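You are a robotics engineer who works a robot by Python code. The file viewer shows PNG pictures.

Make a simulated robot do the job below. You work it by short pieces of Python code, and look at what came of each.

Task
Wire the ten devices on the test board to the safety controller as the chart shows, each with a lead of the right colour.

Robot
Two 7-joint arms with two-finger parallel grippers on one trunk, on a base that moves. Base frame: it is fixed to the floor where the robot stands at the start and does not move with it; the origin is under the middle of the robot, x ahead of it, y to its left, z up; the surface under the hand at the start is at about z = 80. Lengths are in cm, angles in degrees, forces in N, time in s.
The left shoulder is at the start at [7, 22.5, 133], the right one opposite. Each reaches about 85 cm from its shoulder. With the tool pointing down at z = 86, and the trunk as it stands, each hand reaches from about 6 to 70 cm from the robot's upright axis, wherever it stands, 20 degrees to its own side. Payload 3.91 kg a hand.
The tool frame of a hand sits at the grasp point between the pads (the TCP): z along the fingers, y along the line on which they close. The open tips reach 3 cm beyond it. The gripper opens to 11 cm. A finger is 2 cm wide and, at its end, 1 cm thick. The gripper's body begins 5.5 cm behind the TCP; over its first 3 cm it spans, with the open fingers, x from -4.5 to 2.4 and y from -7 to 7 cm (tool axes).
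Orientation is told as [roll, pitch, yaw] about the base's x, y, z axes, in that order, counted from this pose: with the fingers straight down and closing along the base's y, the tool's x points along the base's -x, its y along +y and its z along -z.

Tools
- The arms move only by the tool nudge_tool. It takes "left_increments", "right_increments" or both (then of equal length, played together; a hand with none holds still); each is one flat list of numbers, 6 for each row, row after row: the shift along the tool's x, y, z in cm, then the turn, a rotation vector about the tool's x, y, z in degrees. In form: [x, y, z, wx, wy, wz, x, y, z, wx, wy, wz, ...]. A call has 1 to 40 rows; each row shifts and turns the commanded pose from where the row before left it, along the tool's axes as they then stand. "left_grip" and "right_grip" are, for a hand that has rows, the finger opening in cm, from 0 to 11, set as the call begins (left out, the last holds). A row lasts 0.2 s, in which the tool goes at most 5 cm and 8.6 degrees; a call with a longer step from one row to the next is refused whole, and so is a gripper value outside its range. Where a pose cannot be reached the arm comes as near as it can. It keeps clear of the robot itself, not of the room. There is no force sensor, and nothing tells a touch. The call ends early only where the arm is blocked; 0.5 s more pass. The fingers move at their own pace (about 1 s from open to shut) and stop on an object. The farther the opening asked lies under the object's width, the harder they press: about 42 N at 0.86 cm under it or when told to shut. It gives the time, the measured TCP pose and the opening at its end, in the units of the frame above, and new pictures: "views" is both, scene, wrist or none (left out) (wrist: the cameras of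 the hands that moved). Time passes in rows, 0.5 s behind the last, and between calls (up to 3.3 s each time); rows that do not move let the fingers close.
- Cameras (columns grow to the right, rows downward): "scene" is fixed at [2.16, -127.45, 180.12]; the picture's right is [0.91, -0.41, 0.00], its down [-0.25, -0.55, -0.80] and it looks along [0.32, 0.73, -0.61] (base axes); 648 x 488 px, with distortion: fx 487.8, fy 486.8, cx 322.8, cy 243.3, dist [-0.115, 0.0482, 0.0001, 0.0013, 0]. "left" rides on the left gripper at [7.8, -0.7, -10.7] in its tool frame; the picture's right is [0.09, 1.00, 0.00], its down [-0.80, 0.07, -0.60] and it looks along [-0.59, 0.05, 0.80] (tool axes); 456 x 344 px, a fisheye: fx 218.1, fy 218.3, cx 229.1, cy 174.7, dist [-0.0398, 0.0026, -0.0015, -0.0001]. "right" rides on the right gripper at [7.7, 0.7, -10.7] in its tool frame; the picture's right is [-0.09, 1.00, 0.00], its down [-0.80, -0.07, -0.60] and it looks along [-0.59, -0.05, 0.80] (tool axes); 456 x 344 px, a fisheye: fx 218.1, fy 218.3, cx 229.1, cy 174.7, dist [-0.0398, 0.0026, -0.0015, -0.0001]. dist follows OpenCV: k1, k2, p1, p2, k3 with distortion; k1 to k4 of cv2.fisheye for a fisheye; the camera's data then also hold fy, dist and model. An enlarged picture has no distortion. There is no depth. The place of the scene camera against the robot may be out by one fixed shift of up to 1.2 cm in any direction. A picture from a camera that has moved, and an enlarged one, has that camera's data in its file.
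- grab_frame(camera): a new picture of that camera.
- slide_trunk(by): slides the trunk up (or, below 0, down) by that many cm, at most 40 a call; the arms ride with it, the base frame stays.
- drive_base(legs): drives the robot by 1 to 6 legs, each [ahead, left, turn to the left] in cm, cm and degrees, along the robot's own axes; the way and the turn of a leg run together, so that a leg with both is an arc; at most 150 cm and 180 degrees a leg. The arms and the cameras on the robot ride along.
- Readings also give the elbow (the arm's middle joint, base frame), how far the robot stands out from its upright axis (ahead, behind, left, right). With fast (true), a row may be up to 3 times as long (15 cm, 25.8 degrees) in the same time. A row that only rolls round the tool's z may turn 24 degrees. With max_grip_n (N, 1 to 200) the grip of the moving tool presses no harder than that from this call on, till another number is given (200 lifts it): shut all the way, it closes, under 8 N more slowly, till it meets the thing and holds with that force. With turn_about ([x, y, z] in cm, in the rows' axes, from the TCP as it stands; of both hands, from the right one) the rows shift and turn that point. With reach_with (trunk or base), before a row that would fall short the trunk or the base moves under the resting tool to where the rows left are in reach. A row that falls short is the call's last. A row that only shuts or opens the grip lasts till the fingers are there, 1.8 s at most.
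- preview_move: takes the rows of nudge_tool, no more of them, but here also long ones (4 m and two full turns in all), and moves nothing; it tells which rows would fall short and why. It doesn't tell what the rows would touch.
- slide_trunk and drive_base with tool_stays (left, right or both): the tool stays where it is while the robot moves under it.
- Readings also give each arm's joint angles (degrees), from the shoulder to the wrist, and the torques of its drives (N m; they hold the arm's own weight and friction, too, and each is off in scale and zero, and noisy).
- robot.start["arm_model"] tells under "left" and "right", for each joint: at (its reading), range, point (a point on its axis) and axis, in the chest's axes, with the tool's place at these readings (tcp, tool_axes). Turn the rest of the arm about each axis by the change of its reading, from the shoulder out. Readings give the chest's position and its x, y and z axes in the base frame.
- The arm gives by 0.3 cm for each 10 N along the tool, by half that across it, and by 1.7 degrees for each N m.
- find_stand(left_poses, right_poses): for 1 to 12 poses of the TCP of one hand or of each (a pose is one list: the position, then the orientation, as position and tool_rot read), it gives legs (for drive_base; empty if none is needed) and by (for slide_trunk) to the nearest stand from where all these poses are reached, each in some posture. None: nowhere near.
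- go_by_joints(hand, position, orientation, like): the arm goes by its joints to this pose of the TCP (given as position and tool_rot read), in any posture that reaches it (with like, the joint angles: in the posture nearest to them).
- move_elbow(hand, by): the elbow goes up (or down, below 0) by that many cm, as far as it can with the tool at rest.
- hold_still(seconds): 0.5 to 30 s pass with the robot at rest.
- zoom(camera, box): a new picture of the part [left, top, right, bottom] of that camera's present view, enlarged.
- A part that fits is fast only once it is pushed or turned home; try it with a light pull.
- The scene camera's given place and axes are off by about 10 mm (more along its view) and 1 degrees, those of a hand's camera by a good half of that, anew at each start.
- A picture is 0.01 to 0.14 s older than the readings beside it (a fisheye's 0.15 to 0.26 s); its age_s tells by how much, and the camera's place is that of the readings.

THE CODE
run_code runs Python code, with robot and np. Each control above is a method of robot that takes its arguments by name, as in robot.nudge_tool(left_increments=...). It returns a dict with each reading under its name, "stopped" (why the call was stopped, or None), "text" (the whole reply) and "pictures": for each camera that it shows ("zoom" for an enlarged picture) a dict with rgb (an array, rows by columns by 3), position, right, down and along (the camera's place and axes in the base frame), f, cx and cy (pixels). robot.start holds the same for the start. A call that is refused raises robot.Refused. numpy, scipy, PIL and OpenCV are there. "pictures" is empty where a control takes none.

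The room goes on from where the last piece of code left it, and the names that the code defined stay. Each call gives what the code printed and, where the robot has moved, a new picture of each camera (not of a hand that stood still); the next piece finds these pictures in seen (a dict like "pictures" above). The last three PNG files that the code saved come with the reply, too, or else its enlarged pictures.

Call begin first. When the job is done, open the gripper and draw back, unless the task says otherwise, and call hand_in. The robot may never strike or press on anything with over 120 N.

Request:
begin()

```text
The code runs in /workdir/runs/start0.
time_s: 0.0
left_position: [51.17, -2.05, 116.41]
left_tool_rot: [0.2, 0.0, 0.1]
left_width: 10.99
left_joint angles: [113.2, 3.6, -104.6, 74.8, -83.7, 25.6, 159.6]
left_joint torques: [17.23, 3.48, 8.79, -1.52, -0.2, -0.26, -0.12]
left_elbow: [34.75, 22.29, 144.16]
right_position: [35.67, -38.18, 123.53]
right_tool_rot: [0.2, 0.1, -0.1]
right_width: 11.0
right_joint angles: [7.6, 129.7, 3.8, 121.9, -76.4, 39.2, 125.5]
right_joint torques: [6.15, 7.4, 5.74, -7.04, -0.18, 0.08, 0.07]
right_elbow: [6.17, -45.23, 152.51]
trunk travel left (down, up): [-82.5, 11.5]
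robot x, y, heading: [-0.02, 0.18, -0.1]
stands out: [56.0, 26.5, 29.3, 53.8]
chest position: [0.55, -0.29, 132.96]
chest axes: [[1.0, 0.0, -0.0036], [0.0, 1.0, 0.0018], [0.0036, -0.0018, 1.0]]
at 0 s; pictures: scene, right, left
```

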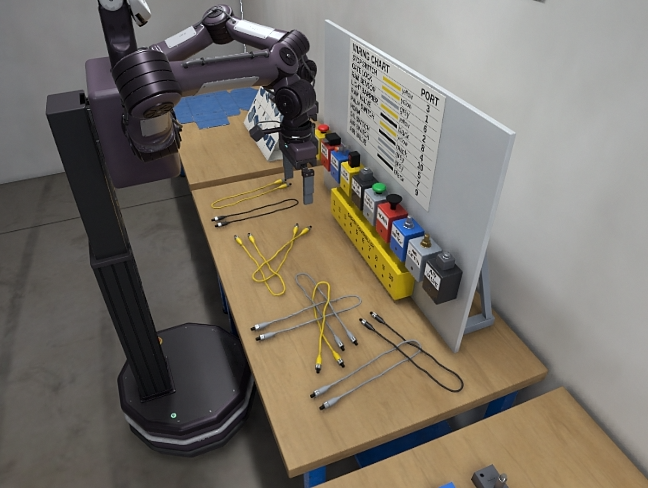

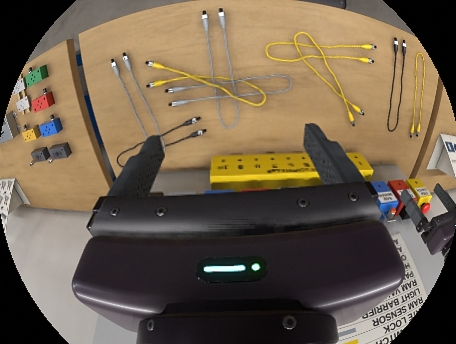

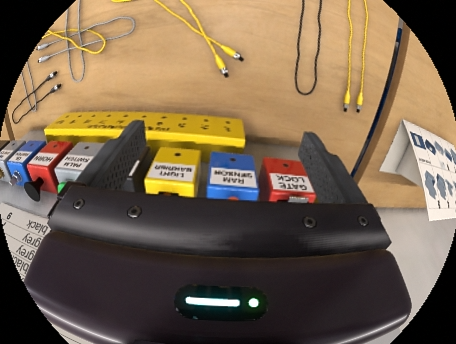

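```python
print(robot.start.keys())
print(robot.start['text'])
print(robot.start['arm_model'])
for k,v in robot.start['pictures'].items():
    print(k,{a:b for a,b in v.items() if a!='rgb'})
r=robot.zoom(camera='scene',box=[330,30,470,220])
r=robot.zoom(camera='scene',box=[300,110,480,320])
r=robot.zoom(camera='scene',box=[200,160,480,430])
```

```text
dict_keys(['stopped', 'text', 'time_s', 'left_position', 'left_tool_rot', 'left_width', 'left_joint angles', 'left_joint torques', 'left_elbow', 'right_position', 'right_tool_rot', 'right_width', 'right_joint angles', 'right_joint torques', 'right_elbow', 'trunk travel left (down, up)', 'robot x, y, heading', 'stands out', 'chest position', 'chest axes', 'pictures', 'arm_model'])
time_s: 0.0
left_position: [51.17, -2.05, 116.41]
left_tool_rot: [0.2, 0.0, 0.1]
left_width: 10.99
left_joint angles: [113.2, 3.6, -104.6, 74.8, -83.7, 25.6, 159.6]
left_joint torques: [17.23, 3.48, 8.79, -1.52, -0.2, -0.26, -0.12]
left_elbow: [34.75, 22.29, 144.16]
right_position: [35.67, -38.18, 123.53]
right_tool_rot: [0.2, 0.1, -0.1]
right_width: 11.0
right_joint angles: [7.6, 129.7, 3.8, 121.9, -76.4, 39.2, 125.5]
right_joint torques: [6.15, 7.4, 5.74, -7.04, -0.18, 0.08, 0.07]
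right_elbow: [6.17, -45.23, 152.51]
trunk travel left (down, up): [-82.5, 11.5]
robot x, y, heading: [-0.02, 0.18, -0.1]
stands out: [56.0, 26.5, 29.3, 53.8]
chest position: [0.55, -0.29, 132.96]
chest axes: [[1.0, 0.0, -0.0036], [0.0, 1.0, 0.0018], [0.0036, -0.0018, 1.0]]
{'left': {'at': [113.23, 3.64, -104.62, 74.83, -83.68, 25.61, 159.64], 'range': [[-66.0, 170.0], [-23.0, 147.0], [-147.0, 147.0], [2.0, 144.0], [-84.0, 84.0], [-115.0, 115.0], [-172.0, 172.0]], 'point': [[6.52, 15.74, 0.02], [6.52, 22.74, 0.0], [14.76, 23.32, 3.57], [34.3, 22.73, 11.5], [47.13, -2.73, 9.68], [50.21, -1.62, 2.93], [50.24, -1.64, -2.57]], 'axis': [[0.0, -1.0, 0.0018], [-0.3978, 0.0016, 0.9175], [-0.9156, -0.0642, -0.3969], [0.3702, 0.2503, -0.8946], [-0.8427, -0.3148, -0.4368], [-0.3478, 0.9375, -0.0046], [-0.0063, 0.0026, 1.0]], 'slides': [False, False, False, False, False, False, False], 'tcp': [50.33, -1.67, -16.07], 'tool_axes': [[-1.0, 0.0001, -0.0063], [0.0002, 1.0, -0.0026], [0.0063, -0.0026, -1.0]]}, 'right': {'at': [7.57, 129.74, 3.81, 121.93, -76.37, 39.23, 125.49], 'range': [[-66.0, 170.0], [-23.0, 147.0], [-147.0, 147.0], [2.0, 144.0], [-84.0, 84.0], [-115.0, 115.0], [-172.0, 172.0]], 'point': [[6.52, -15.26, 0.07], [6.52, -22.26, 0.08], [5.74, -29.17, 5.8], [5.88, -45.21, 19.5], [31.83, -33.86, 15.69], [34.62, -37.74, 9.91], [34.65, -37.75, 4.41]], 'axis': [[0.0, -1.0, 0.0018], [-0.9908, -0.0002, -0.1353], [-0.0865, -0.7678, 0.6348], [-0.1697, 0.6392, 0.7501], [0.4458, -0.629, 0.6369], [0.8142, 0.5806, 0.0035], [0.0062, -0.0027, -1.0]], 'slides': [False, False, False, False, False, False, False], 'tcp': [34.73, -37.79, -9.09], 'tool_axes': [[-1.0, -0.0001, -0.0062], [-0.0001, 1.0, -0.0027], [0.0062, -0.0027, -1.0]]}}
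scene {'position': array([   2.16, -127.45,  180.12]), 'right': array([ 0.9136, -0.4066,  0.    ]), 'down': array([-0.2461, -0.5529, -0.7961]), 'along': array([ 0.3237,  0.7273, -0.6051]), 'f': 487.8, 'cx': 322.8, 'cy': 243.3, 'fy': 486.8, 'dist': array([-1.15e-01,  4.82e-02,  1.00e-04,  1.30e-03,  0.00e+00]), 'model': 'radial', 'age_s': 0.028}
right {'position': array([ 27.87, -37.69, 134.17]), 'right': array([ 8.91e-02,  9.96e-01, -4.00e-04]), 'down': array([ 0.8014, -0.0715,  0.5939]), 'along': array([ 0.5915, -0.0532, -0.8046]), 'f': 218.1, 'cx': 229.1, 'cy': 174.7, 'fy': 218.3, 'dist': array([-0.0398,  0.0026, -0.0015, -0.0001]), 'model': 'fisheye', 'age_s': 0.204}
left {'position': array([ 43.46,  -2.87, 127.09]), 'right': array([-0.0877,  0.9961,  0.0014]), 'down': array([0.8023, 0.0699, 0.5929]), 'along': array([ 0.5905,  0.0532, -0.8052]), 'f': 218.1, 'cx': 229.1, 'cy': 174.7, 'fy': 218.3, 'dist': array([-0.0398,  0.0026, -0.0015, -0.0001]), 'model': 'fisheye', 'age_s': 0.186}
at 0 s; pictures: 002_zoom.png, 003_zoom.png, 004_zoom.png
```

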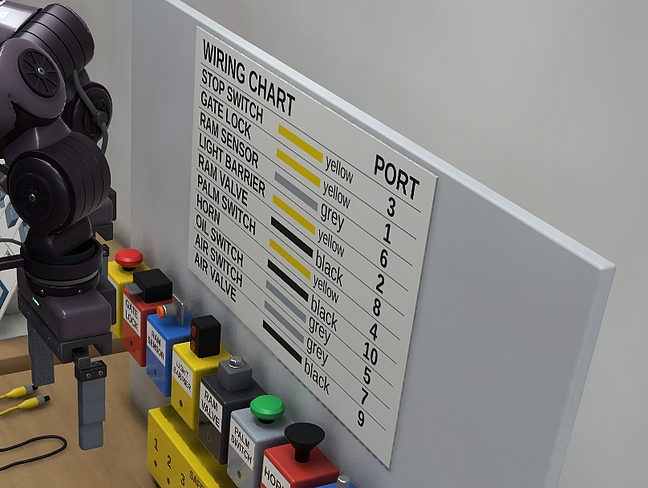

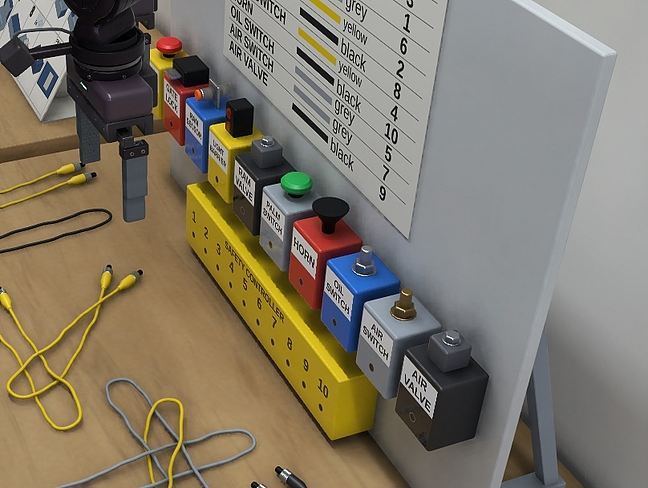

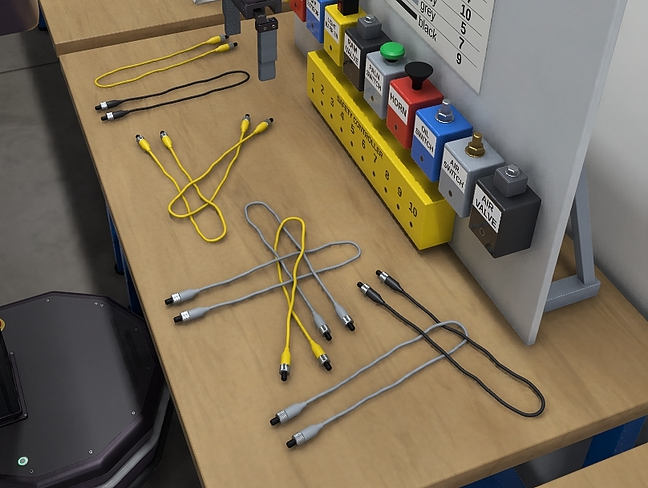

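```python
r=robot.zoom(camera='scene',box=[160,90,340,240])
r=robot.zoom(camera='scene',box=[290,300,400,420])
r=robot.zoom(camera='left',box=[130,130,330,230])
```

```text
at 0 s; pictures: 005_zoom.png, 006_zoom.png, 007_zoom.png
```

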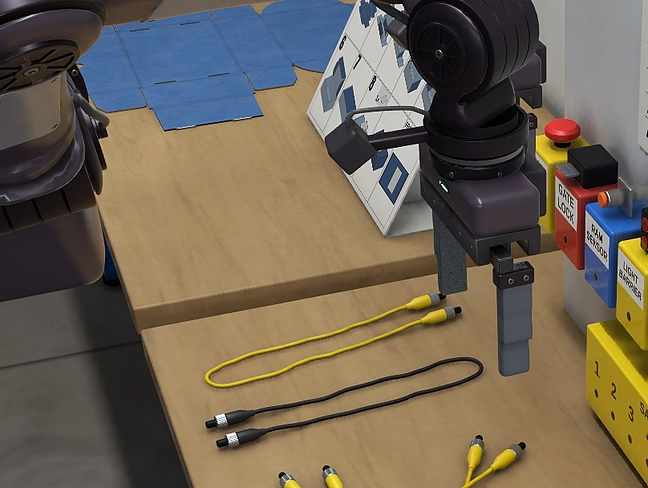

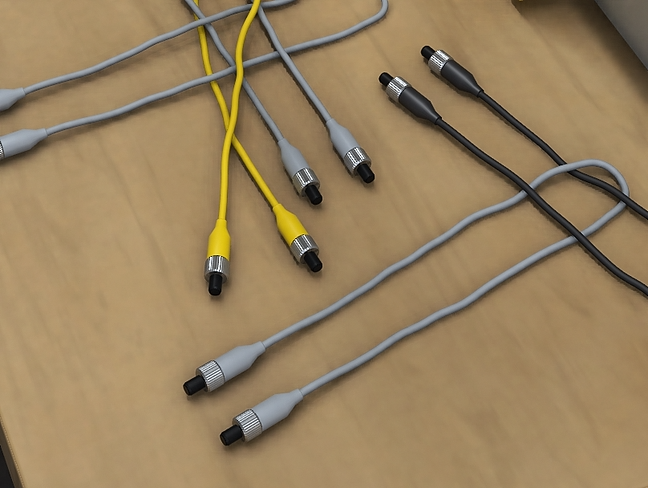

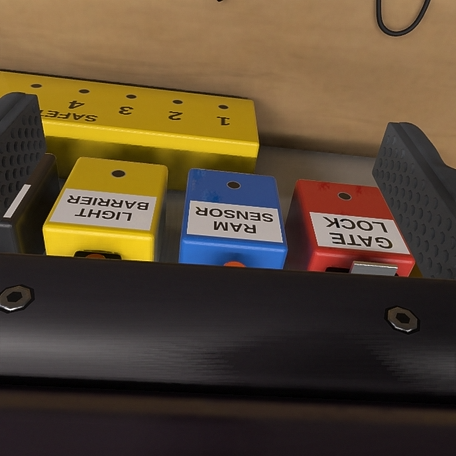

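```python
r=robot.zoom(camera='right',box=[90,0,290,170])
r=robot.zoom(camera='right',box=[250,0,456,190])
r=robot.zoom(camera='scene',box=[380,280,648,488])
```

```text
at 0 s; pictures: 008_zoom.png, 009_zoom.png, 010_zoom.png
```

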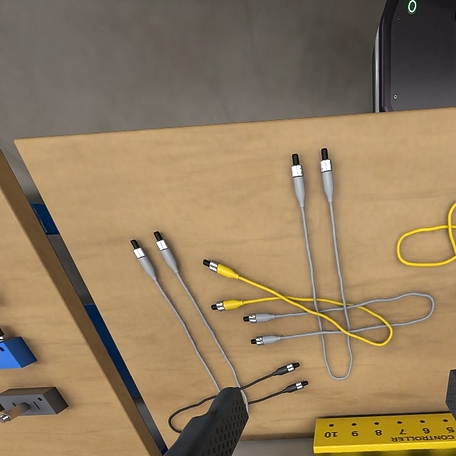

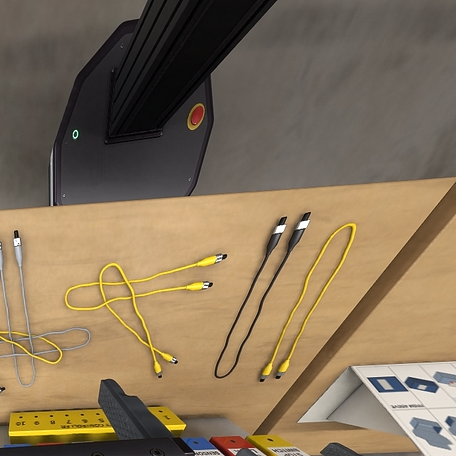

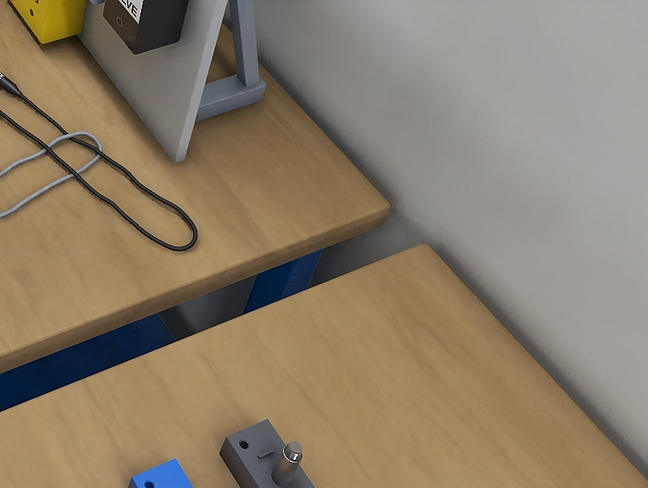

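```python
import cv2, pickle, time
from scipy.spatial.transform import Rotation as Rot
from PIL import Image, ImageDraw
np.set_printoptions(precision=2,suppress=True,linewidth=150)
R0=np.diag([-1.,1,-1])
def rpy2R(r): return Rot.from_euler('xyz',r,degrees=True).as_matrix()@R0
def R2rpy(R): return Rot.from_matrix(R@R0).as_euler('xyz',degrees=True)
def camR(p): return np.array([p['right'],p['down'],p['along']],float).T
def camK(p): return np.array([[p['f'],0,p['cx']],[0,p.get('fy',p['f']),p['cy']],[0,0,1.]])
def ray(p,uv):
    uv=np.array(uv,float).reshape(-1,1,2); K=camK(p); m=p.get('model')
    if m=='fisheye': n=cv2.fisheye.undistortPoints(uv,K,np.array(p['dist'],float)).reshape(-1,2)
    elif m=='radial': n=cv2.undistortPoints(uv,K,np.array(p['dist'],float)).reshape(-1,2)
    else: n=(uv.reshape(-1,2)-[p['cx'],p['cy']])/[K[0,0],K[1,1]]
    d=np.c_[n,np.ones(len(n))]@camR(p).T
    d/=np.linalg.norm(d,axis=1)[:,None]
    return d
def proj(p,X):
    X=np.array(X,float).reshape(-1,3); c=(X-p['position'])@np.linalg.inv(camR(p)).T; K=camK(p); m=p.get('model')
    if m=='fisheye':
        r=np.hypot(c[:,0],c[:,1]); th=np.arctan2(r,c[:,2]); k=p['dist']
        td=th*(1+k[0]*th**2+k[1]*th**4+k[2]*th**6+k[3]*th**8); s=td/np.maximum(r,1e-9)
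        n=c[:,:2]*s[:,None]
    elif m=='radial':
        return cv2.projectPoints(c,np.zeros(3),np.zeros(3),K,np.array(p['dist'],float))[0].reshape(-1,2)
    else: n=c[:,:2]/c[:,2:]
    return n*[K[0,0],K[1,1]]+[K[0,2],K[1,2]]
def onplane(p,uv,ax=2,val=80.):
    d=ray(p,uv); t=(val-p['position'][ax])/d[:,ax]; return p['position']+d*t[:,None]
def tri(obs):
    A=np.zeros((3,3));b=np.zeros(3)
    for p,uv in obs:
        d=ray(p,uv)[0]; M=np.eye(3)-np.outer(d,d); A+=M; b+=M@p['position']
    X=np.linalg.solve(A,b)
    return X,[float(np.linalg.norm(np.cross(X-p['position'],ray(p,uv)[0]))) for p,uv in obs]
S0=robot.start['pictures']
def ortho(p,x0,x1,y0,y1,z=80.5,s=8):
    # top view: picture up=+x, left=+y
    xs=np.arange(x1,x0,-1/s); ys=np.arange(y1,y0,-1/s)
    X,Y=np.meshgrid(xs,ys,indexing='ij'); P=np.c_[X.ravel(),Y.ravel(),np.full(X.size,z)]
    uv=proj(p,P).astype(np.float32)
    uv[((P-p['position'])@p['along'])<=0.01]=-10
    im=cv2.remap(p['rgb'],uv[:,0].reshape(X.shape),uv[:,1].reshape(X.shape),cv2.INTER_CUBIC)
    return im
def grid(im,x0,x1,y0,y1,s,st=10):
    im=im.copy()
    for x in np.arange(np.ceil(x0/st)*st,x1,st):
        r=int(round((x1-x)*s)); cv2.line(im,(0,r),(12,r),(255,0,0),1); cv2.putText(im,'%g'%x,(14,r+4),0,0.4,(255,0,0),1)
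        for y in np.arange(np.ceil(y0/st)*st,y1,st):
            cv2.drawMarker(im,(int(round((y1-y)*s)),r),(255,0,0),cv2.MARKER_CROSS,5,1)
    for y in np.arange(np.ceil(y0/st)*st,y1,st):
        c=int(round((y1-y)*s)); cv2.putText(im,'%g'%y,(c-10,12),0,0.4,(255,0,0),1)
    return im
def save(im,n): Image.fromarray(im).save(n)
for k in ['scene','right']:
    save(grid(ortho(S0[k],10,90,-90,50,80.5,8),10,90,-90,50,8),'o_%s.png'%k)
print(onplane(S0['scene'],[[291,472],[548,370],[191,190],[457,352]]))
```

```text
[[ 16.73 -77.99  80.  ]
 [ 86.77 -80.22  80.  ]
 [ 21.8   46.74  80.  ]
 [ 68.79 -65.11  80.  ]]
at 0 s; pictures: o_scene.png, o_right.png
```

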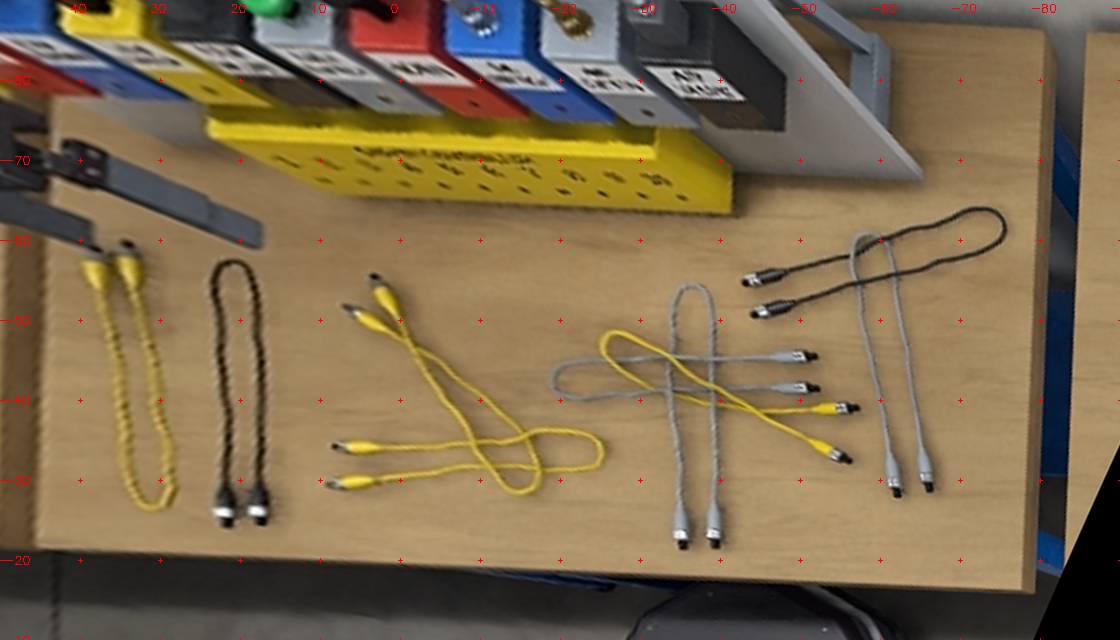

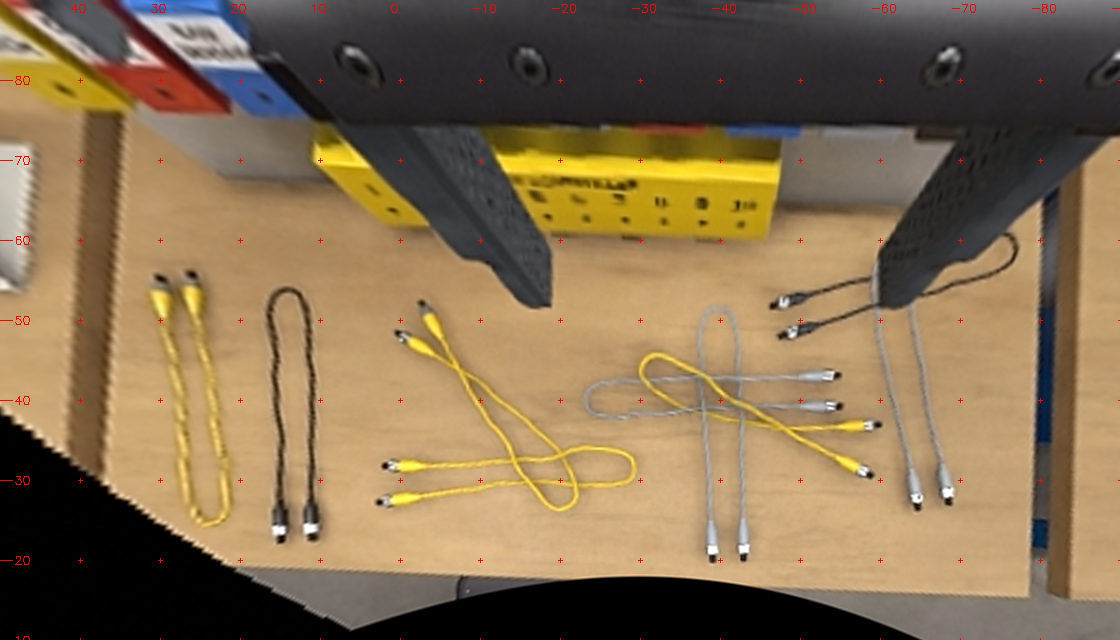

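```python
r=robot.zoom(camera='scene',box=[100,0,380,160])
r=robot.zoom(camera='scene',box=[100,230,380,488])
r=robot.zoom(camera='left',box=[250,0,456,260])
print(tri([(S0['scene'],(311,396)),(S0['right'],(126,55))]))
print(tri([(S0['scene'],(251,328)),(S0['right'],(220,10))]))
print(tri([(S0['scene'],(311,226)),(S0['right'],(353,125)),(S0['left'],(227,75))]))
```

```text
(array([ 27.42, -63.28,  82.24]), [0.2149034018378391, 0.21490340183783166])
(array([ 20.84, -38.99,  84.74]), [0.07878573102839291, 0.0787857310284003])
(array([51.75, -3.34, 84.17]), [1.850261785316406, 1.6489946965774285, 1.0742953984055068])
at 0 s; pictures: 011_zoom.png, 012_zoom.png, 013_zoom.png
```

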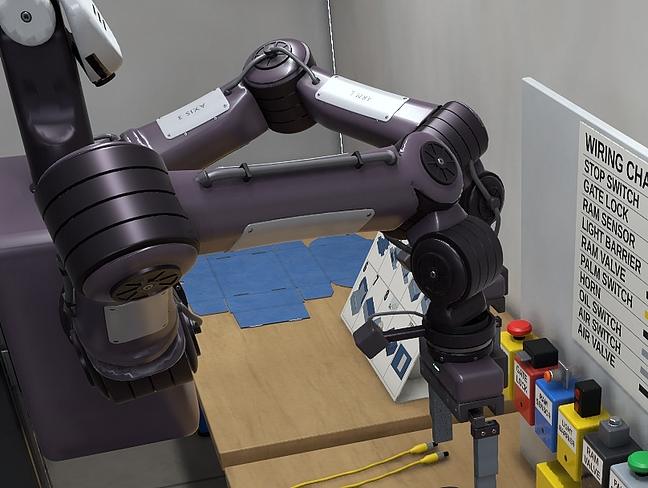

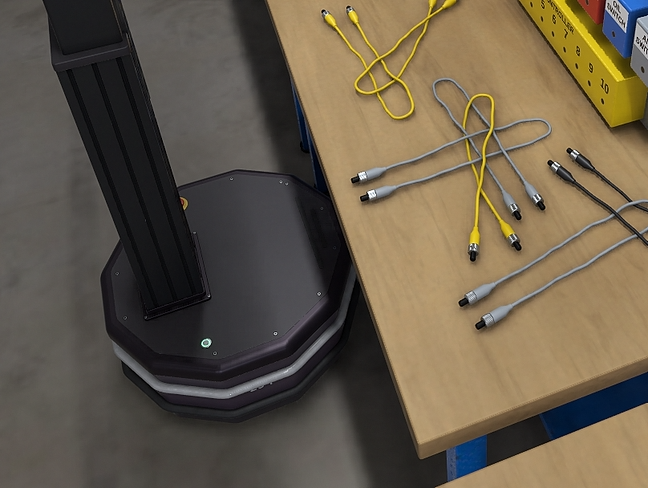

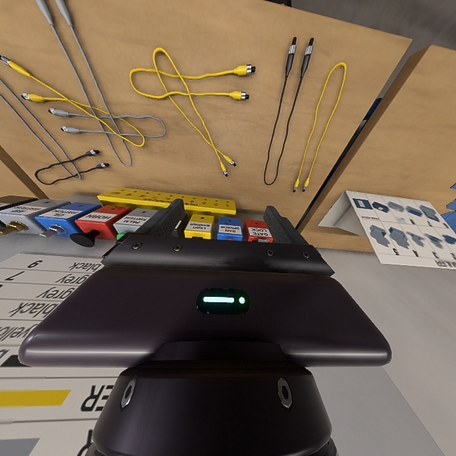

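```python
ST={'r':robot.start}
LOG=[]
def upd(r):
    if 'left_position' in r: ST['r']=r
    return r
def pose(h,r=None):
    r=r or ST['r']; return np.array(r[h+'_position'],float), rpy2R(r[h+'_tool_rot'])
def tilt(a,yaw=0,roll=0):
    # fingers lean by a toward heading yaw; camera trails behind
    return Rot.from_euler('z',yaw,degrees=True).as_matrix()@Rot.from_euler('x',roll,degrees=True).as_matrix()@Rot.from_euler('y',-a,degrees=True).as_matrix()@R0
def rows_for(p0,Ra,wps,step=3.,ast=6.,n=None):
    rows=[];p=p0.copy();R=Ra.copy()
    for (p1,R1) in wps:
        p1=np.array(p1,float); R1=R if R1 is None else R1
        rv=Rot.from_matrix(R.T@R1).as_rotvec(degrees=True)
        k=n or max(1,int(np.ceil(max(np.linalg.norm(p1-p)/step,np.linalg.norm(rv)/ast))))
        dp=(p1-p)/k; dR=Rot.from_rotvec(rv/k,degrees=True).as_matrix()
        for i in range(k):
            rows.append(list(R.T@dp)+list(rv/k)); R=R@dR
        p=p1
    return rows
def flat(rows): return [float(round(v,4)) for r in rows for v in r]
def show(r=None):
    r=r or ST['r']
    for h in ['left','right']: print(h,r[h+'_position'],r[h+'_tool_rot'],'w',r[h+'_width'],'q',r[h+'_joint angles'],'el',r[h+'_elbow'])
    print('t',r['time_s'],'base',r['robot x, y, heading'],'chest',r['chest position'],'stopped',r['stopped'])
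def move(h,wps,grip=None,step=3.,ast=6.,views=None,**kw):
    p0,Ra=pose(h); rows=rows_for(p0,Ra,wps,step,ast)
    for i in range(0,len(rows),40):
        a={h+'_increments':flat(rows[i:i+40])}
        if grip is not None: a[h+'_grip']=grip
        if views and i+40>=len(rows): a['views']=views
        r=upd(robot.nudge_tool(**a,**kw))
        if r['stopped']: print('STOPPED',r['stopped']); break
    return r
def prev(h,wps,step=3.,ast=6.):
    p0,Ra=pose(h); rows=rows_for(p0,Ra,wps,step,ast)
    if len(rows)>40: rows=rows_for(p0,Ra,wps,6,15)
    r=robot.preview_move(**{h+'_increments':flat(rows)}); return r['text']
print(tilt(30)[:,2])
print(prev('left',[([40,8,118],None),([42,8,108],tilt(45))]))
print(prev('right',[([42,-38,108],tilt(45))]))
```

```text
[ 0.5   0.   -0.87]
left hand would fall short: row 6, 7, 8, 9, 10, 11, 12, 13, 14 (row 6: joint 5, 7 at its end (1 is at the shoulder); short by 1.7 cm and 0.0 degrees; another posture of the arm reaches the last pose; with reach_with the robot looks for a place from which the rows are in reach)
every row is in reach
at 0 s; pictures: scene
```

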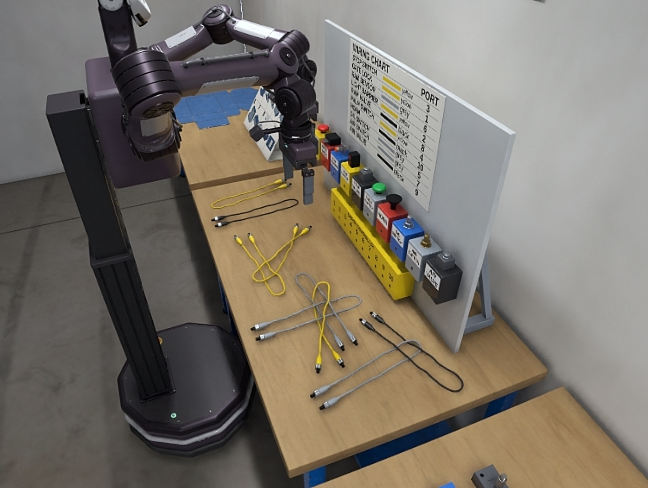

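```python
from scipy.optimize import least_squares
AM=robot.start['arm_model']
def chest(r=None):
    r=r or ST['r']; return np.array(r['chest position'],float), np.array(r['chest axes'],float).T
def fk(h,q,ch=None,full=False):
    m=AM[h]; R=np.eye(3); t=np.zeros(3); pts=[]
    for i in range(7):
        a=np.array(m['axis'][i]); a=a/np.linalg.norm(a); p=np.array(m['point'][i])
        pts.append(R@p+t)
        Ri=Rot.from_rotvec(a*np.radians(q[i]-m['at'][i])).as_matrix()
        t=R@(p-Ri@p)+t; R=R@Ri
    P=R@np.array(m['tcp'])+t; T=R@np.array(m['tool_axes']).T
    c,C=ch or chest()
    if full: return c+C@P,C@T,[c+C@x for x in pts]
    return c+C@P,C@T
def ik(h,p,R,q0,ch=None,wm=0.02):
    rg=np.array(AM[h]['range']); mid=rg.mean(1); hf=(rg[:,1]-rg[:,0])/2
    def f(q):
        P,T=fk(h,q,ch); return np.r_[P-p,Rot.from_matrix(R.T@T).as_rotvec()*30,wm*10*((q-mid)/hf)**3]
    s=least_squares(f,np.clip(q0,rg[:,0]+.1,rg[:,1]-.1),bounds=(rg[:,0],rg[:,1]),max_nfev=60)
    return s.x,np.linalg.norm(s.fun[:6]),np.min(np.minimum(s.x-rg[:,0],rg[:,1]-s.x))
def iks(h,p,R,ch=None,n=12):
    rg=np.array(AM[h]['range']); out=[]; rs=np.random.RandomState(0)
    for i in range(n):
        q,e,m=ik(h,np.array(p,float),R,rs.uniform(rg[:,0],rg[:,1]),ch)
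        if e<0.2 and not any(np.abs(q-o[0]).max()<15 for o in out): out.append((q,m,fk(h,q,ch,True)[2][3]))
    return sorted(out,key=lambda o:-o[1])
for h in ['left','right']:
    print(fk(h,robot.start[h+'_joint angles'])[0])
for h,p,R in [('left',[42,10,108],tilt(45)),('left',[56,0,92],tilt(30)),('right',[56,-25,92],tilt(30)),('right',[25,-38,85],tilt(30,180)),('right',[42,-50,85],tilt(30,-90)),('right',[32,0,85],tilt(30,90))]:
    print(h,p)
    for o in iks(h,p,R): print('   ',o[0].round(0),round(o[1]),o[2].round(0))
```

```text
[ 50.81  -1.95 116.69]
[ 35.26 -38.08 123.69]
left [42, 10, 108]
    [ 124.   13. -131.  137.  -66.  -38. -150.] 7 [ 32.  27. 148.]
    [  6.  31. -32. 138. -33. -90.  77.] 6 [ 11.  37. 107.]
    [ 30.  47. -70. 139.  31. -90.  45.] 5 [ 19.  43. 114.]
left [56, 0, 92]
    [ 32.  12. -50.  83. -33. -73.  82.] 35 [ 24.  27. 109.]
    [ 43.  14. -61.  80. -50. -66. 107.] 34 [ 28.  28. 112.]
    [ 20.   1. -43.  84.  23. -74.  21.] 24 [ 19.  22. 105.]
right [56, -25, 92]
    [  7.  16.  -2.  96. -38. -67.  44.] 39 [ 12. -31. 105.]
    [ 10.  25.  -9.  95. -46. -62.  61.] 38 [ 14. -35. 106.]
    [ 37.  50. -53.  94. -49. -42. 100.] 35 [ 20. -45. 117.]
right [25, -38, 85]
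    [ 85. -12. 135.  99.  48.  18.   5.] 11 [ 36. -18. 129.]
    [  72.   65. -118.   95.  -73.    4.  -60.] 11 [ 21. -49. 128.]
right [42, -50, 85]
    [ -0.  22.  -2.  83.  50. -80.  42.] 34 [  9. -34. 105.]
    [ -3.  34.   4.  86. -34. -82. 121.] 33 [  8. -40. 108.]
    [  71.   60. -111.   80.  -63.  -31. -155.] 17 [ 23. -48. 127.]
    [ 10.   5.  14.  78.  72. -62.   5.] 12 [ 14. -26. 104.]
right [32, 0, 85]
    [ 47.  39. -92. 106. -40. -20.  46.] 38 [ 25. -40. 116.]
    [ 22.  35. -61. 104. -55. -30.  32.] 29 [ 18. -39. 110.]
    [  2.  21. -33. 102. -69. -44.  17.] 15 [ 10. -32. 105.]
at 0 s; pictures: none, as the robot has not moved
```

```python
r=upd(robot.drive_base(legs=[[-20,0,0]])); show()
for h,p,R in [('left',[28,12,112],tilt(45)),('right',[28,-35,112],tilt(45))]:
    print(h,p)
    for o in iks(h,p,R): print('   ',o[0].round(0),round(o[1]),o[2].round(0))
```

```text
left [31.29, -1.91, 116.54] [0.2, -0.1, 0.2] w 10.99 q [113.2, 3.5, -104.7, 74.6, -83.8, 25.7, 159.5] el [15.03, 22.42, 144.53]
right [15.75, -38.08, 123.49] [0.1, -0.1, 0.2] w 11.0 q [7.5, 129.7, 3.9, 121.9, -76.4, 39.3, 125.5] el [-13.29, -45.35, 152.33]
t 2.2 base [-20.05, -0.14, 0.4] chest [-19.5, -0.22, 132.98] stopped None
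left [28, 12, 112]
    [ 18.  31. -44. 132.  32. -92.  20.] 12 [ -4.  37. 108.]
    [ 10.  24. -30. 133.   1. -91.  36.] 11 [ -7.  34. 106.]
    [ 131.   24. -134.  131.  -55.  -31. -172.] 0 [  9.  34. 150.]
right [28, -35, 112]
    [-22.  74.  26. 129. -59. -30. 108.] 15 [-14. -51. 125.]
    [  9.  -5.  15. 129.  55. -96. -70.] 15 [ -6. -20. 104.]
    [ 48.  97. -55. 130. -43. -25. 116.] 14 [-14. -52. 135.]
    [143.  -4. 144. 130.  40. -24. 159.] 3 [  6. -21. 156.]
at 2 s; pictures: scene, right, left
```

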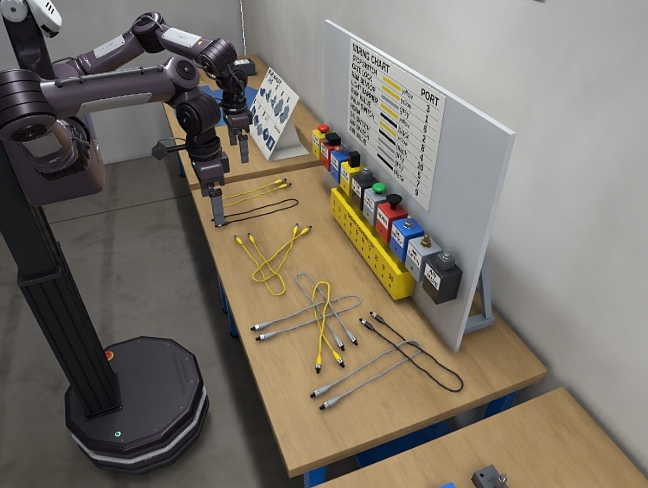

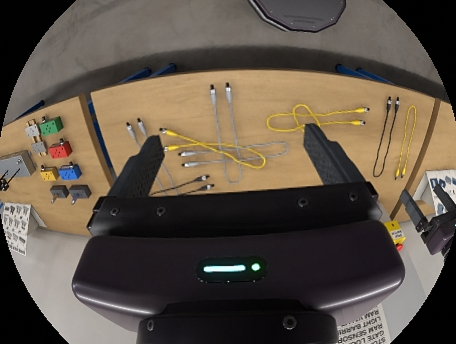

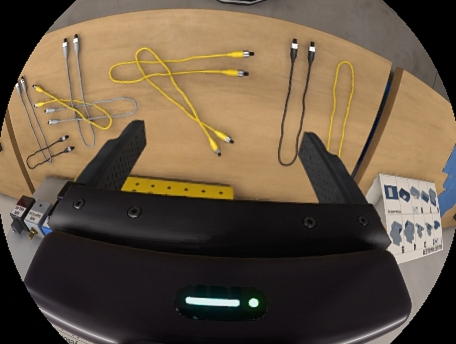

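```python
PICS={'b_left':seen['left'],'b_right':seen['right']}
def goj(h,p,R,like):
    return upd(robot.go_by_joints(hand=h,position=[float(x) for x in p],orientation=[float(x) for x in R2rpy(R)],like=[float(x) for x in like]))
try:
    r=goj('right',[30,-35,114],tilt(35),[10,60,-15,125,-45,-50,80]); show()
    r=goj('left',[30,12,114],tilt(35),[35,50,-55,120,-30,-60,80]); show()
except robot.Refused as e: print(e)
```

```text
left [31.34, -2.03, 116.53] [0.2, 0.0, 0.2] w 10.99 q [113.6, 3.6, -104.5, 74.7, -84.1, 26.0, 159.4] el [14.93, 22.44, 144.14]
right [29.99, -35.03, 113.96] [0.3, -35.1, 0.0] w 11.0 q [36.3, 80.1, -23.9, 121.6, -75.5, -20.2, 121.3] el [-7.46, -51.79, 128.97]
t 5.3 base [-20.03, -0.15, 0.4] chest [-19.2, -0.22, 132.67] stopped None
left [29.97, 12.09, 113.89] [-0.1, -35.0, 0.2] w 10.99 q [116.0, 37.8, -109.7, 123.0, -72.2, -19.8, 173.5] el [9.95, 39.45, 143.0]
right [30.01, -35.05, 113.92] [0.4, -35.1, -0.1] w 11.0 q [36.1, 80.2, -23.9, 121.3, -75.2, -20.1, 121.0] el [-7.59, -51.86, 129.23]
t 8.0 base [-20.03, -0.15, 0.4] chest [-19.3, -0.14, 132.64] stopped None
at 8 s; pictures: scene, right, left
```

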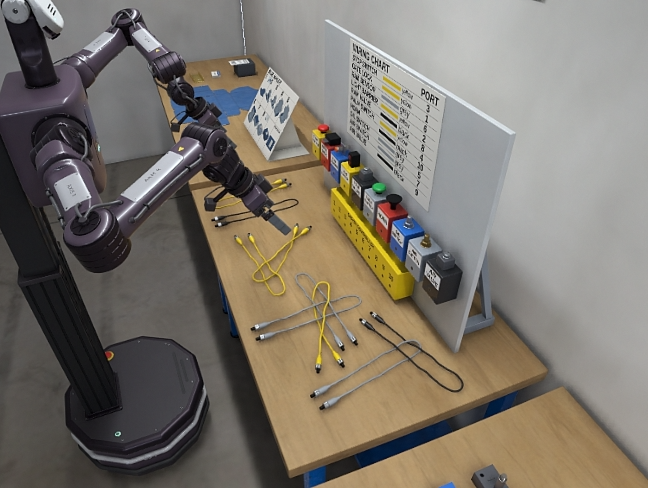

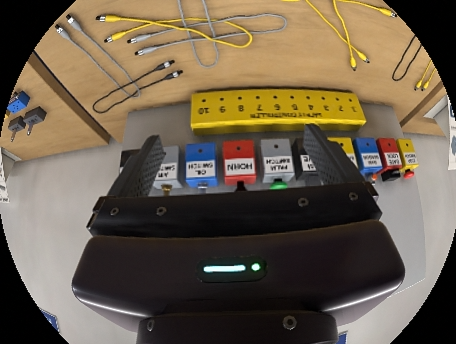

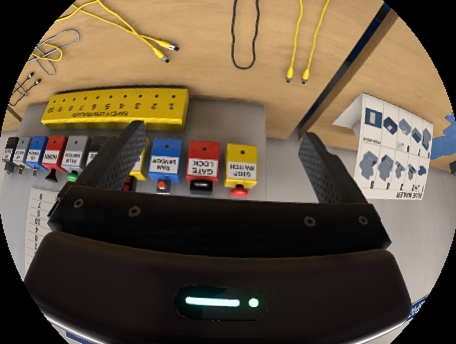

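```python
def zoom(cam,box):
    r=robot.zoom(camera=cam,box=[int(round(b)) for b in box]); return r['pictures']['zoom']
r=upd(robot.move_elbow(hand='left',by=-20)); show()
z1=zoom('right',[180,70,370,200]); z2=zoom('left',[100,80,290,210]); z3=zoom('right',[100,70,260,200])
print({a:b for a,b in z1.items() if a!='rgb'},z1['rgb'].shape)
```

```text
left [29.95, 12.08, 113.89] [0.1, -34.9, 0.1] w 10.99 q [100.2, 40.3, -93.0, 121.4, -83.2, -26.2, 170.0] el [10.96, 40.38, 137.38]
right [29.94, -34.96, 113.92] [0.3, -35.0, 0.0] w 11.0 q [35.2, 80.6, -24.2, 121.4, -74.0, -20.4, 120.7] el [-8.02, -52.11, 129.51]
t 9.0 base [-20.03, -0.14, 0.4] chest [-19.39, -0.18, 133.06] stopped None
{'position': array([ 17.47, -34.42, 118.31]), 'right': array([0.07, 1.  , 0.05]), 'down': array([ 0.32, -0.07,  0.95]), 'along': array([ 0.95, -0.05, -0.32]), 'f': 405.7, 'cx': 102.2, 'cy': 330.9, 'age_s': 0.196} (456, 456, 3)
at 9 s; pictures: scene, 023_zoom.png, 024_zoom.png, 025_zoom.png
```

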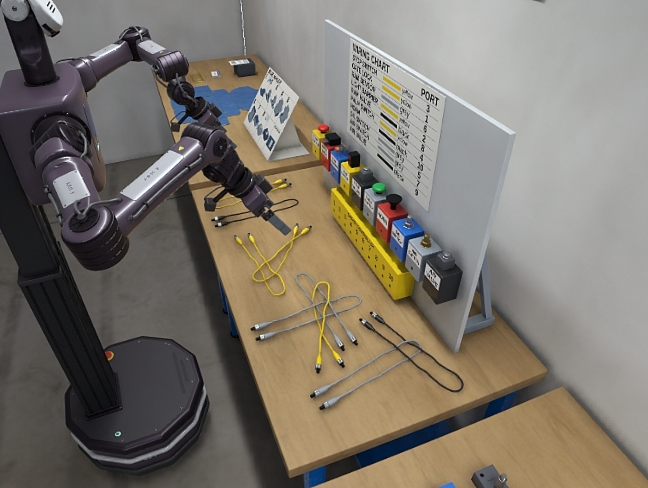

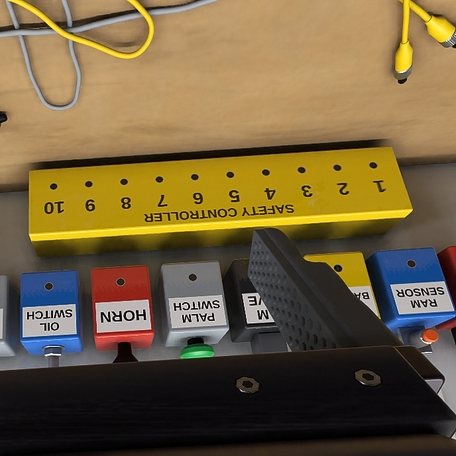

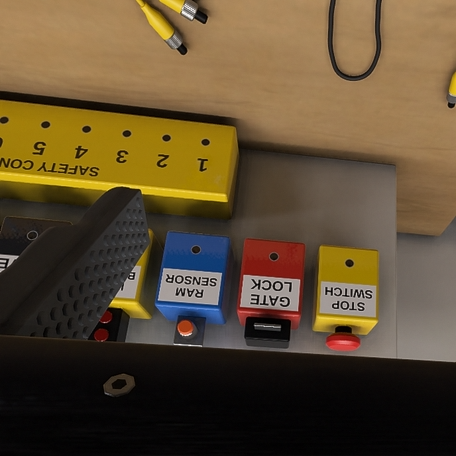

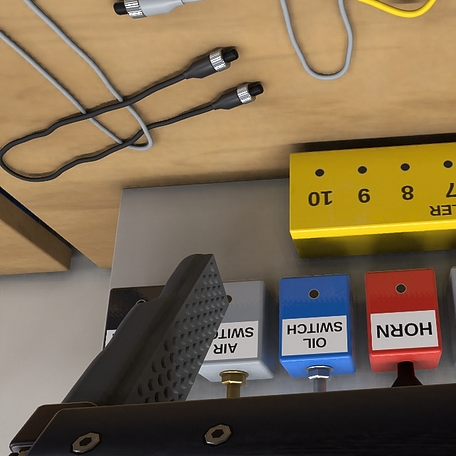

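```python
PICS['z1']=z1;PICS['z2']=z2;PICS['z3']=z3
for h,p,R in [('left',[34,15,104],tilt(30))]:
    print(h,p)
    sol=iks(h,p,R,n=20)
    for o in sol: print('   ',o[0].round(0),round(o[1]),o[2].round(0))
q,e,m=ik('left',np.array([34,15,104.]),tilt(30),[30,45,-50,105,-40,-55,90]); print(q,e,m)
try:
    r=goj('left',[34,15,104],tilt(30),q); show()
except robot.Refused as e: print(e)
```

```text
left [34, 15, 104]
    [ 12.   9. -24. 112.  29. -92.  -4.] 23 [ -5.  27. 104.]
    [ 87.  43. -97. 107. -67. -31. 149.] 17 [ 10.  42. 132.]
[ 87.41  42.91 -97.14 107.31 -67.29 -31.04 149.39] 0.00264402274600598 16.705739671289876
left [33.99, 15.1, 104.12] [0.1, -29.8, -0.1] w 10.99 q [86.9, 43.9, -95.7, 108.7, -68.5, -31.3, 149.5] el [9.92, 42.09, 131.33]
right [29.91, -34.97, 113.96] [0.4, -35.0, -0.2] w 11.0 q [37.4, 80.8, -25.7, 121.4, -74.5, -19.9, 121.1] el [-7.69, -51.89, 129.41]
t 10.4 base [-20.04, -0.14, 0.4] chest [-19.4, -0.05, 132.7] stopped None
at 10 s; pictures: scene, left
```

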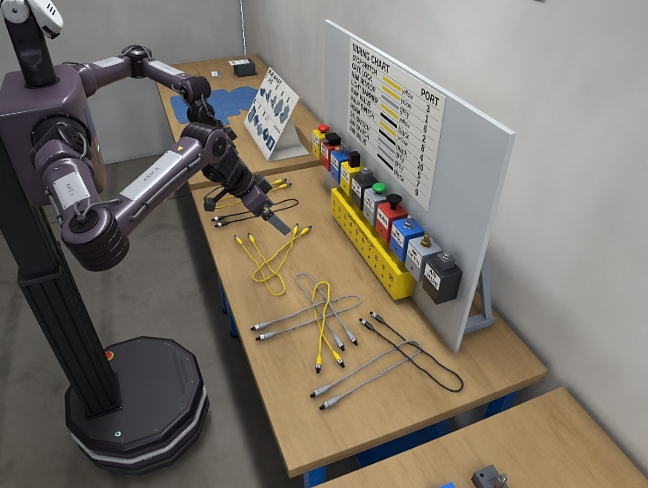

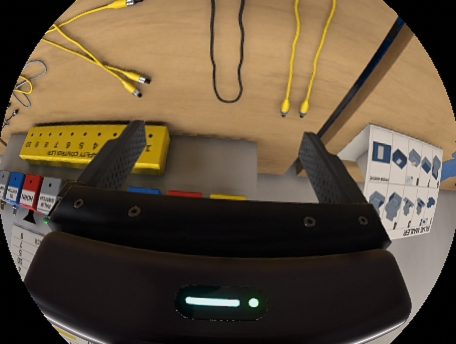

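```python
p1=[(373,165),(337,168),(301.5,171),(266,173),(230,175),(194.5,178),(159,180),(124,182),(89,184),(53,186)]
p2=[(205.5,142),(166,138),(126.5,133),(86.5,129),(45.5,124),(4,120)]
for i in range(6): print(i+1,tri([(z1,p1[i]),(z2,p2[i])]))
print('ramsensor',tri([(z1,(411,264)),(z2,(196,250))]))
X1=tri([(z1,p1[0]),(z2,p2[0])])[0]
print(onplane(z1,p1,0,X1[0]))
print(onplane(z1,[(193,278),(120,282),(47,286),(411,264)],0,X1[0]))
print(onplane(z2,[(349,263),(273,257),(196,250),(32,235)],0,X1[0]))
print('board corner',tri([(z2,(396,165)),(S0['scene'],(332,188))]))
```

```text
1 (array([61.5 , -1.41, 83.79]), [0.29452739015501694, 0.2945273901550179])
2 (array([61.22, -6.01, 83.96]), [0.29979150137592675, 0.29979150137592103])
3 (array([ 60.94, -10.51,  84.07]), [0.3629306637303545, 0.3629306637303375])
4 (array([ 60.7 , -15.  ,  84.14]), [0.3083080954446087, 0.3083080954446143])
5 (array([ 60.46, -19.52,  84.15]), [0.30034212247999753, 0.300342122479966])
6 (array([ 60.24, -23.99,  84.29]), [0.2962117563113472, 0.29621175631135166])
ramsensor (array([61.85, -0.62, 97.82]), [0.13482373733735636, 0.13482373733733388])
[[ 61.5   -1.55  84.16]
 [ 61.5   -5.95  84.13]
 [ 61.5  -10.33  84.09]
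 [ 61.5  -14.73  83.91]
 [ 61.5  -19.23  83.72]
 [ 61.5  -23.74  83.68]
 [ 61.5  -28.27  83.49]
 [ 61.5  -32.79  83.31]
 [ 61.5  -37.36  83.12]
 [ 61.5  -42.11  82.92]]
[[ 61.5  -25.67  97.73]
 [ 61.5  -34.27  97.51]
 [ 61.5  -43.05  97.27]
 [ 61.5   -0.94  98.13]]
[[ 61.5   16.52  97.98]
 [ 61.5    7.97  97.96]
 [ 61.5   -0.54  97.83]
 [ 61.5  -18.17  97.56]]
board corner (array([73.19, 25.11, 77.77]), [2.1065074143810274, 2.1065074143810367])
at 10 s; pictures: none, as the robot has not moved
```

```python
zoom('scene',[150,40,310,160]); zoom('scene',[190,220,330,400])
r=move('right',[([12,-45,110],tilt(0))],views='wrist'); show()
zoom('right',[0,0,230,230]);
```

```text
left [34.0, 15.13, 104.08] [-0.1, -30.0, -0.3] w 10.99 q [86.8, 43.9, -95.8, 108.5, -68.1, -31.4, 149.3] el [10.21, 41.92, 131.57]
right [11.85, -45.03, 109.95] [-0.4, 0.2, 0.0] w 11.0 q [22.1, 116.1, -31.2, 123.5, -70.8, 15.9, 114.4] el [-15.58, -50.14, 144.78]
t 12.2 base [-20.03, -0.14, 0.4] chest [-19.43, -0.17, 132.75] stopped None
at 12 s; pictures: scene, right, 029_zoom.png, 030_zoom.png, 032_zoom.png
```

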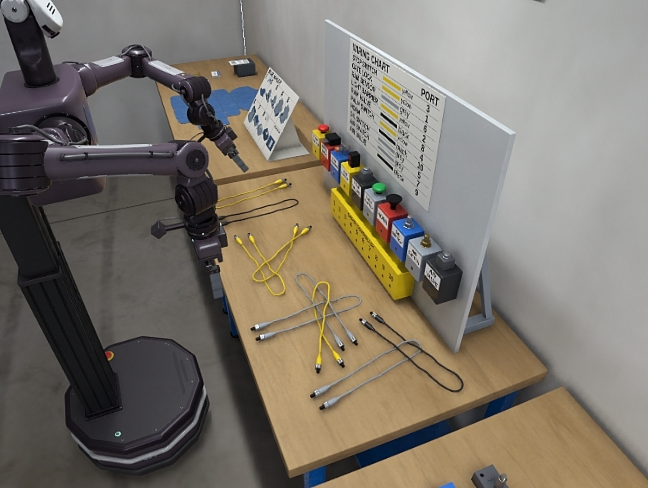

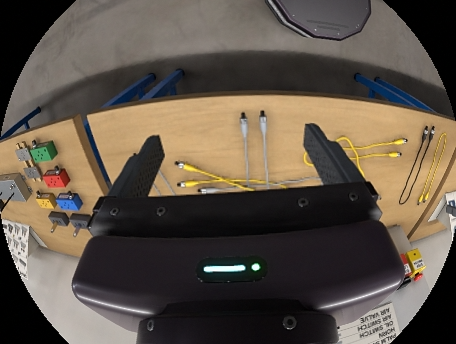

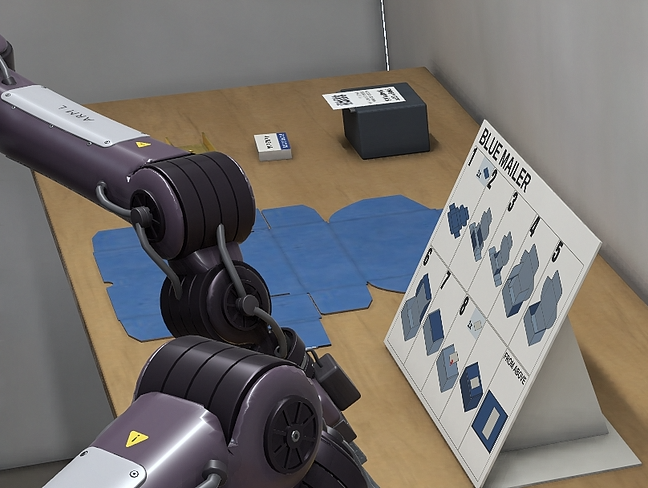

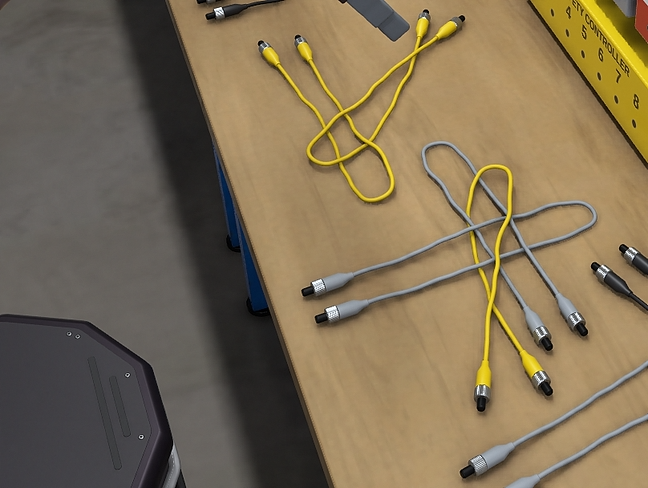

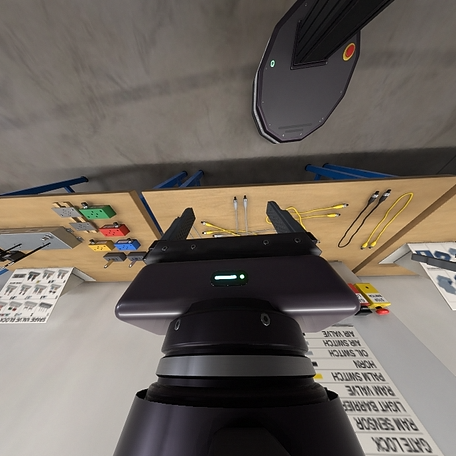

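```python
w=[([5,-48,105],tilt(0)),([5,-48,72],tilt(30))]
print(prev('right',w))
```

```text
every row is in reach
at 12 s; pictures: scene
```

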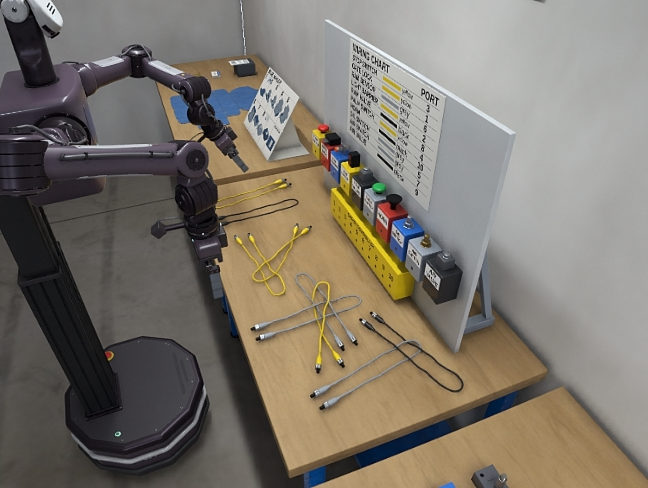

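```python
r=move('right',w,views='wrist'); show()
z=zoom('right',[110,20,350,210]); save(np.clip(z['rgb'][::-1,::-1].astype(float)*2,0,255).astype(np.uint8),'u.png')
```

```text
left [34.02, 15.16, 104.06] [0.0, -30.0, -0.2] w 10.99 q [86.8, 43.9, -95.8, 108.5, -68.1, -31.4, 149.2] el [10.21, 41.92, 131.57]
right [5.48, -47.94, 72.15] [0.1, -30.0, -0.1] w 11.0 q [12.5, 75.1, -97.1, 83.3, 24.9, -8.3, 88.4] el [-10.68, -50.95, 123.77]
t 15.4 base [-20.03, -0.15, 0.4] chest [-19.43, -0.18, 132.75] stopped None
at 15 s; pictures: scene, right, u.png
```

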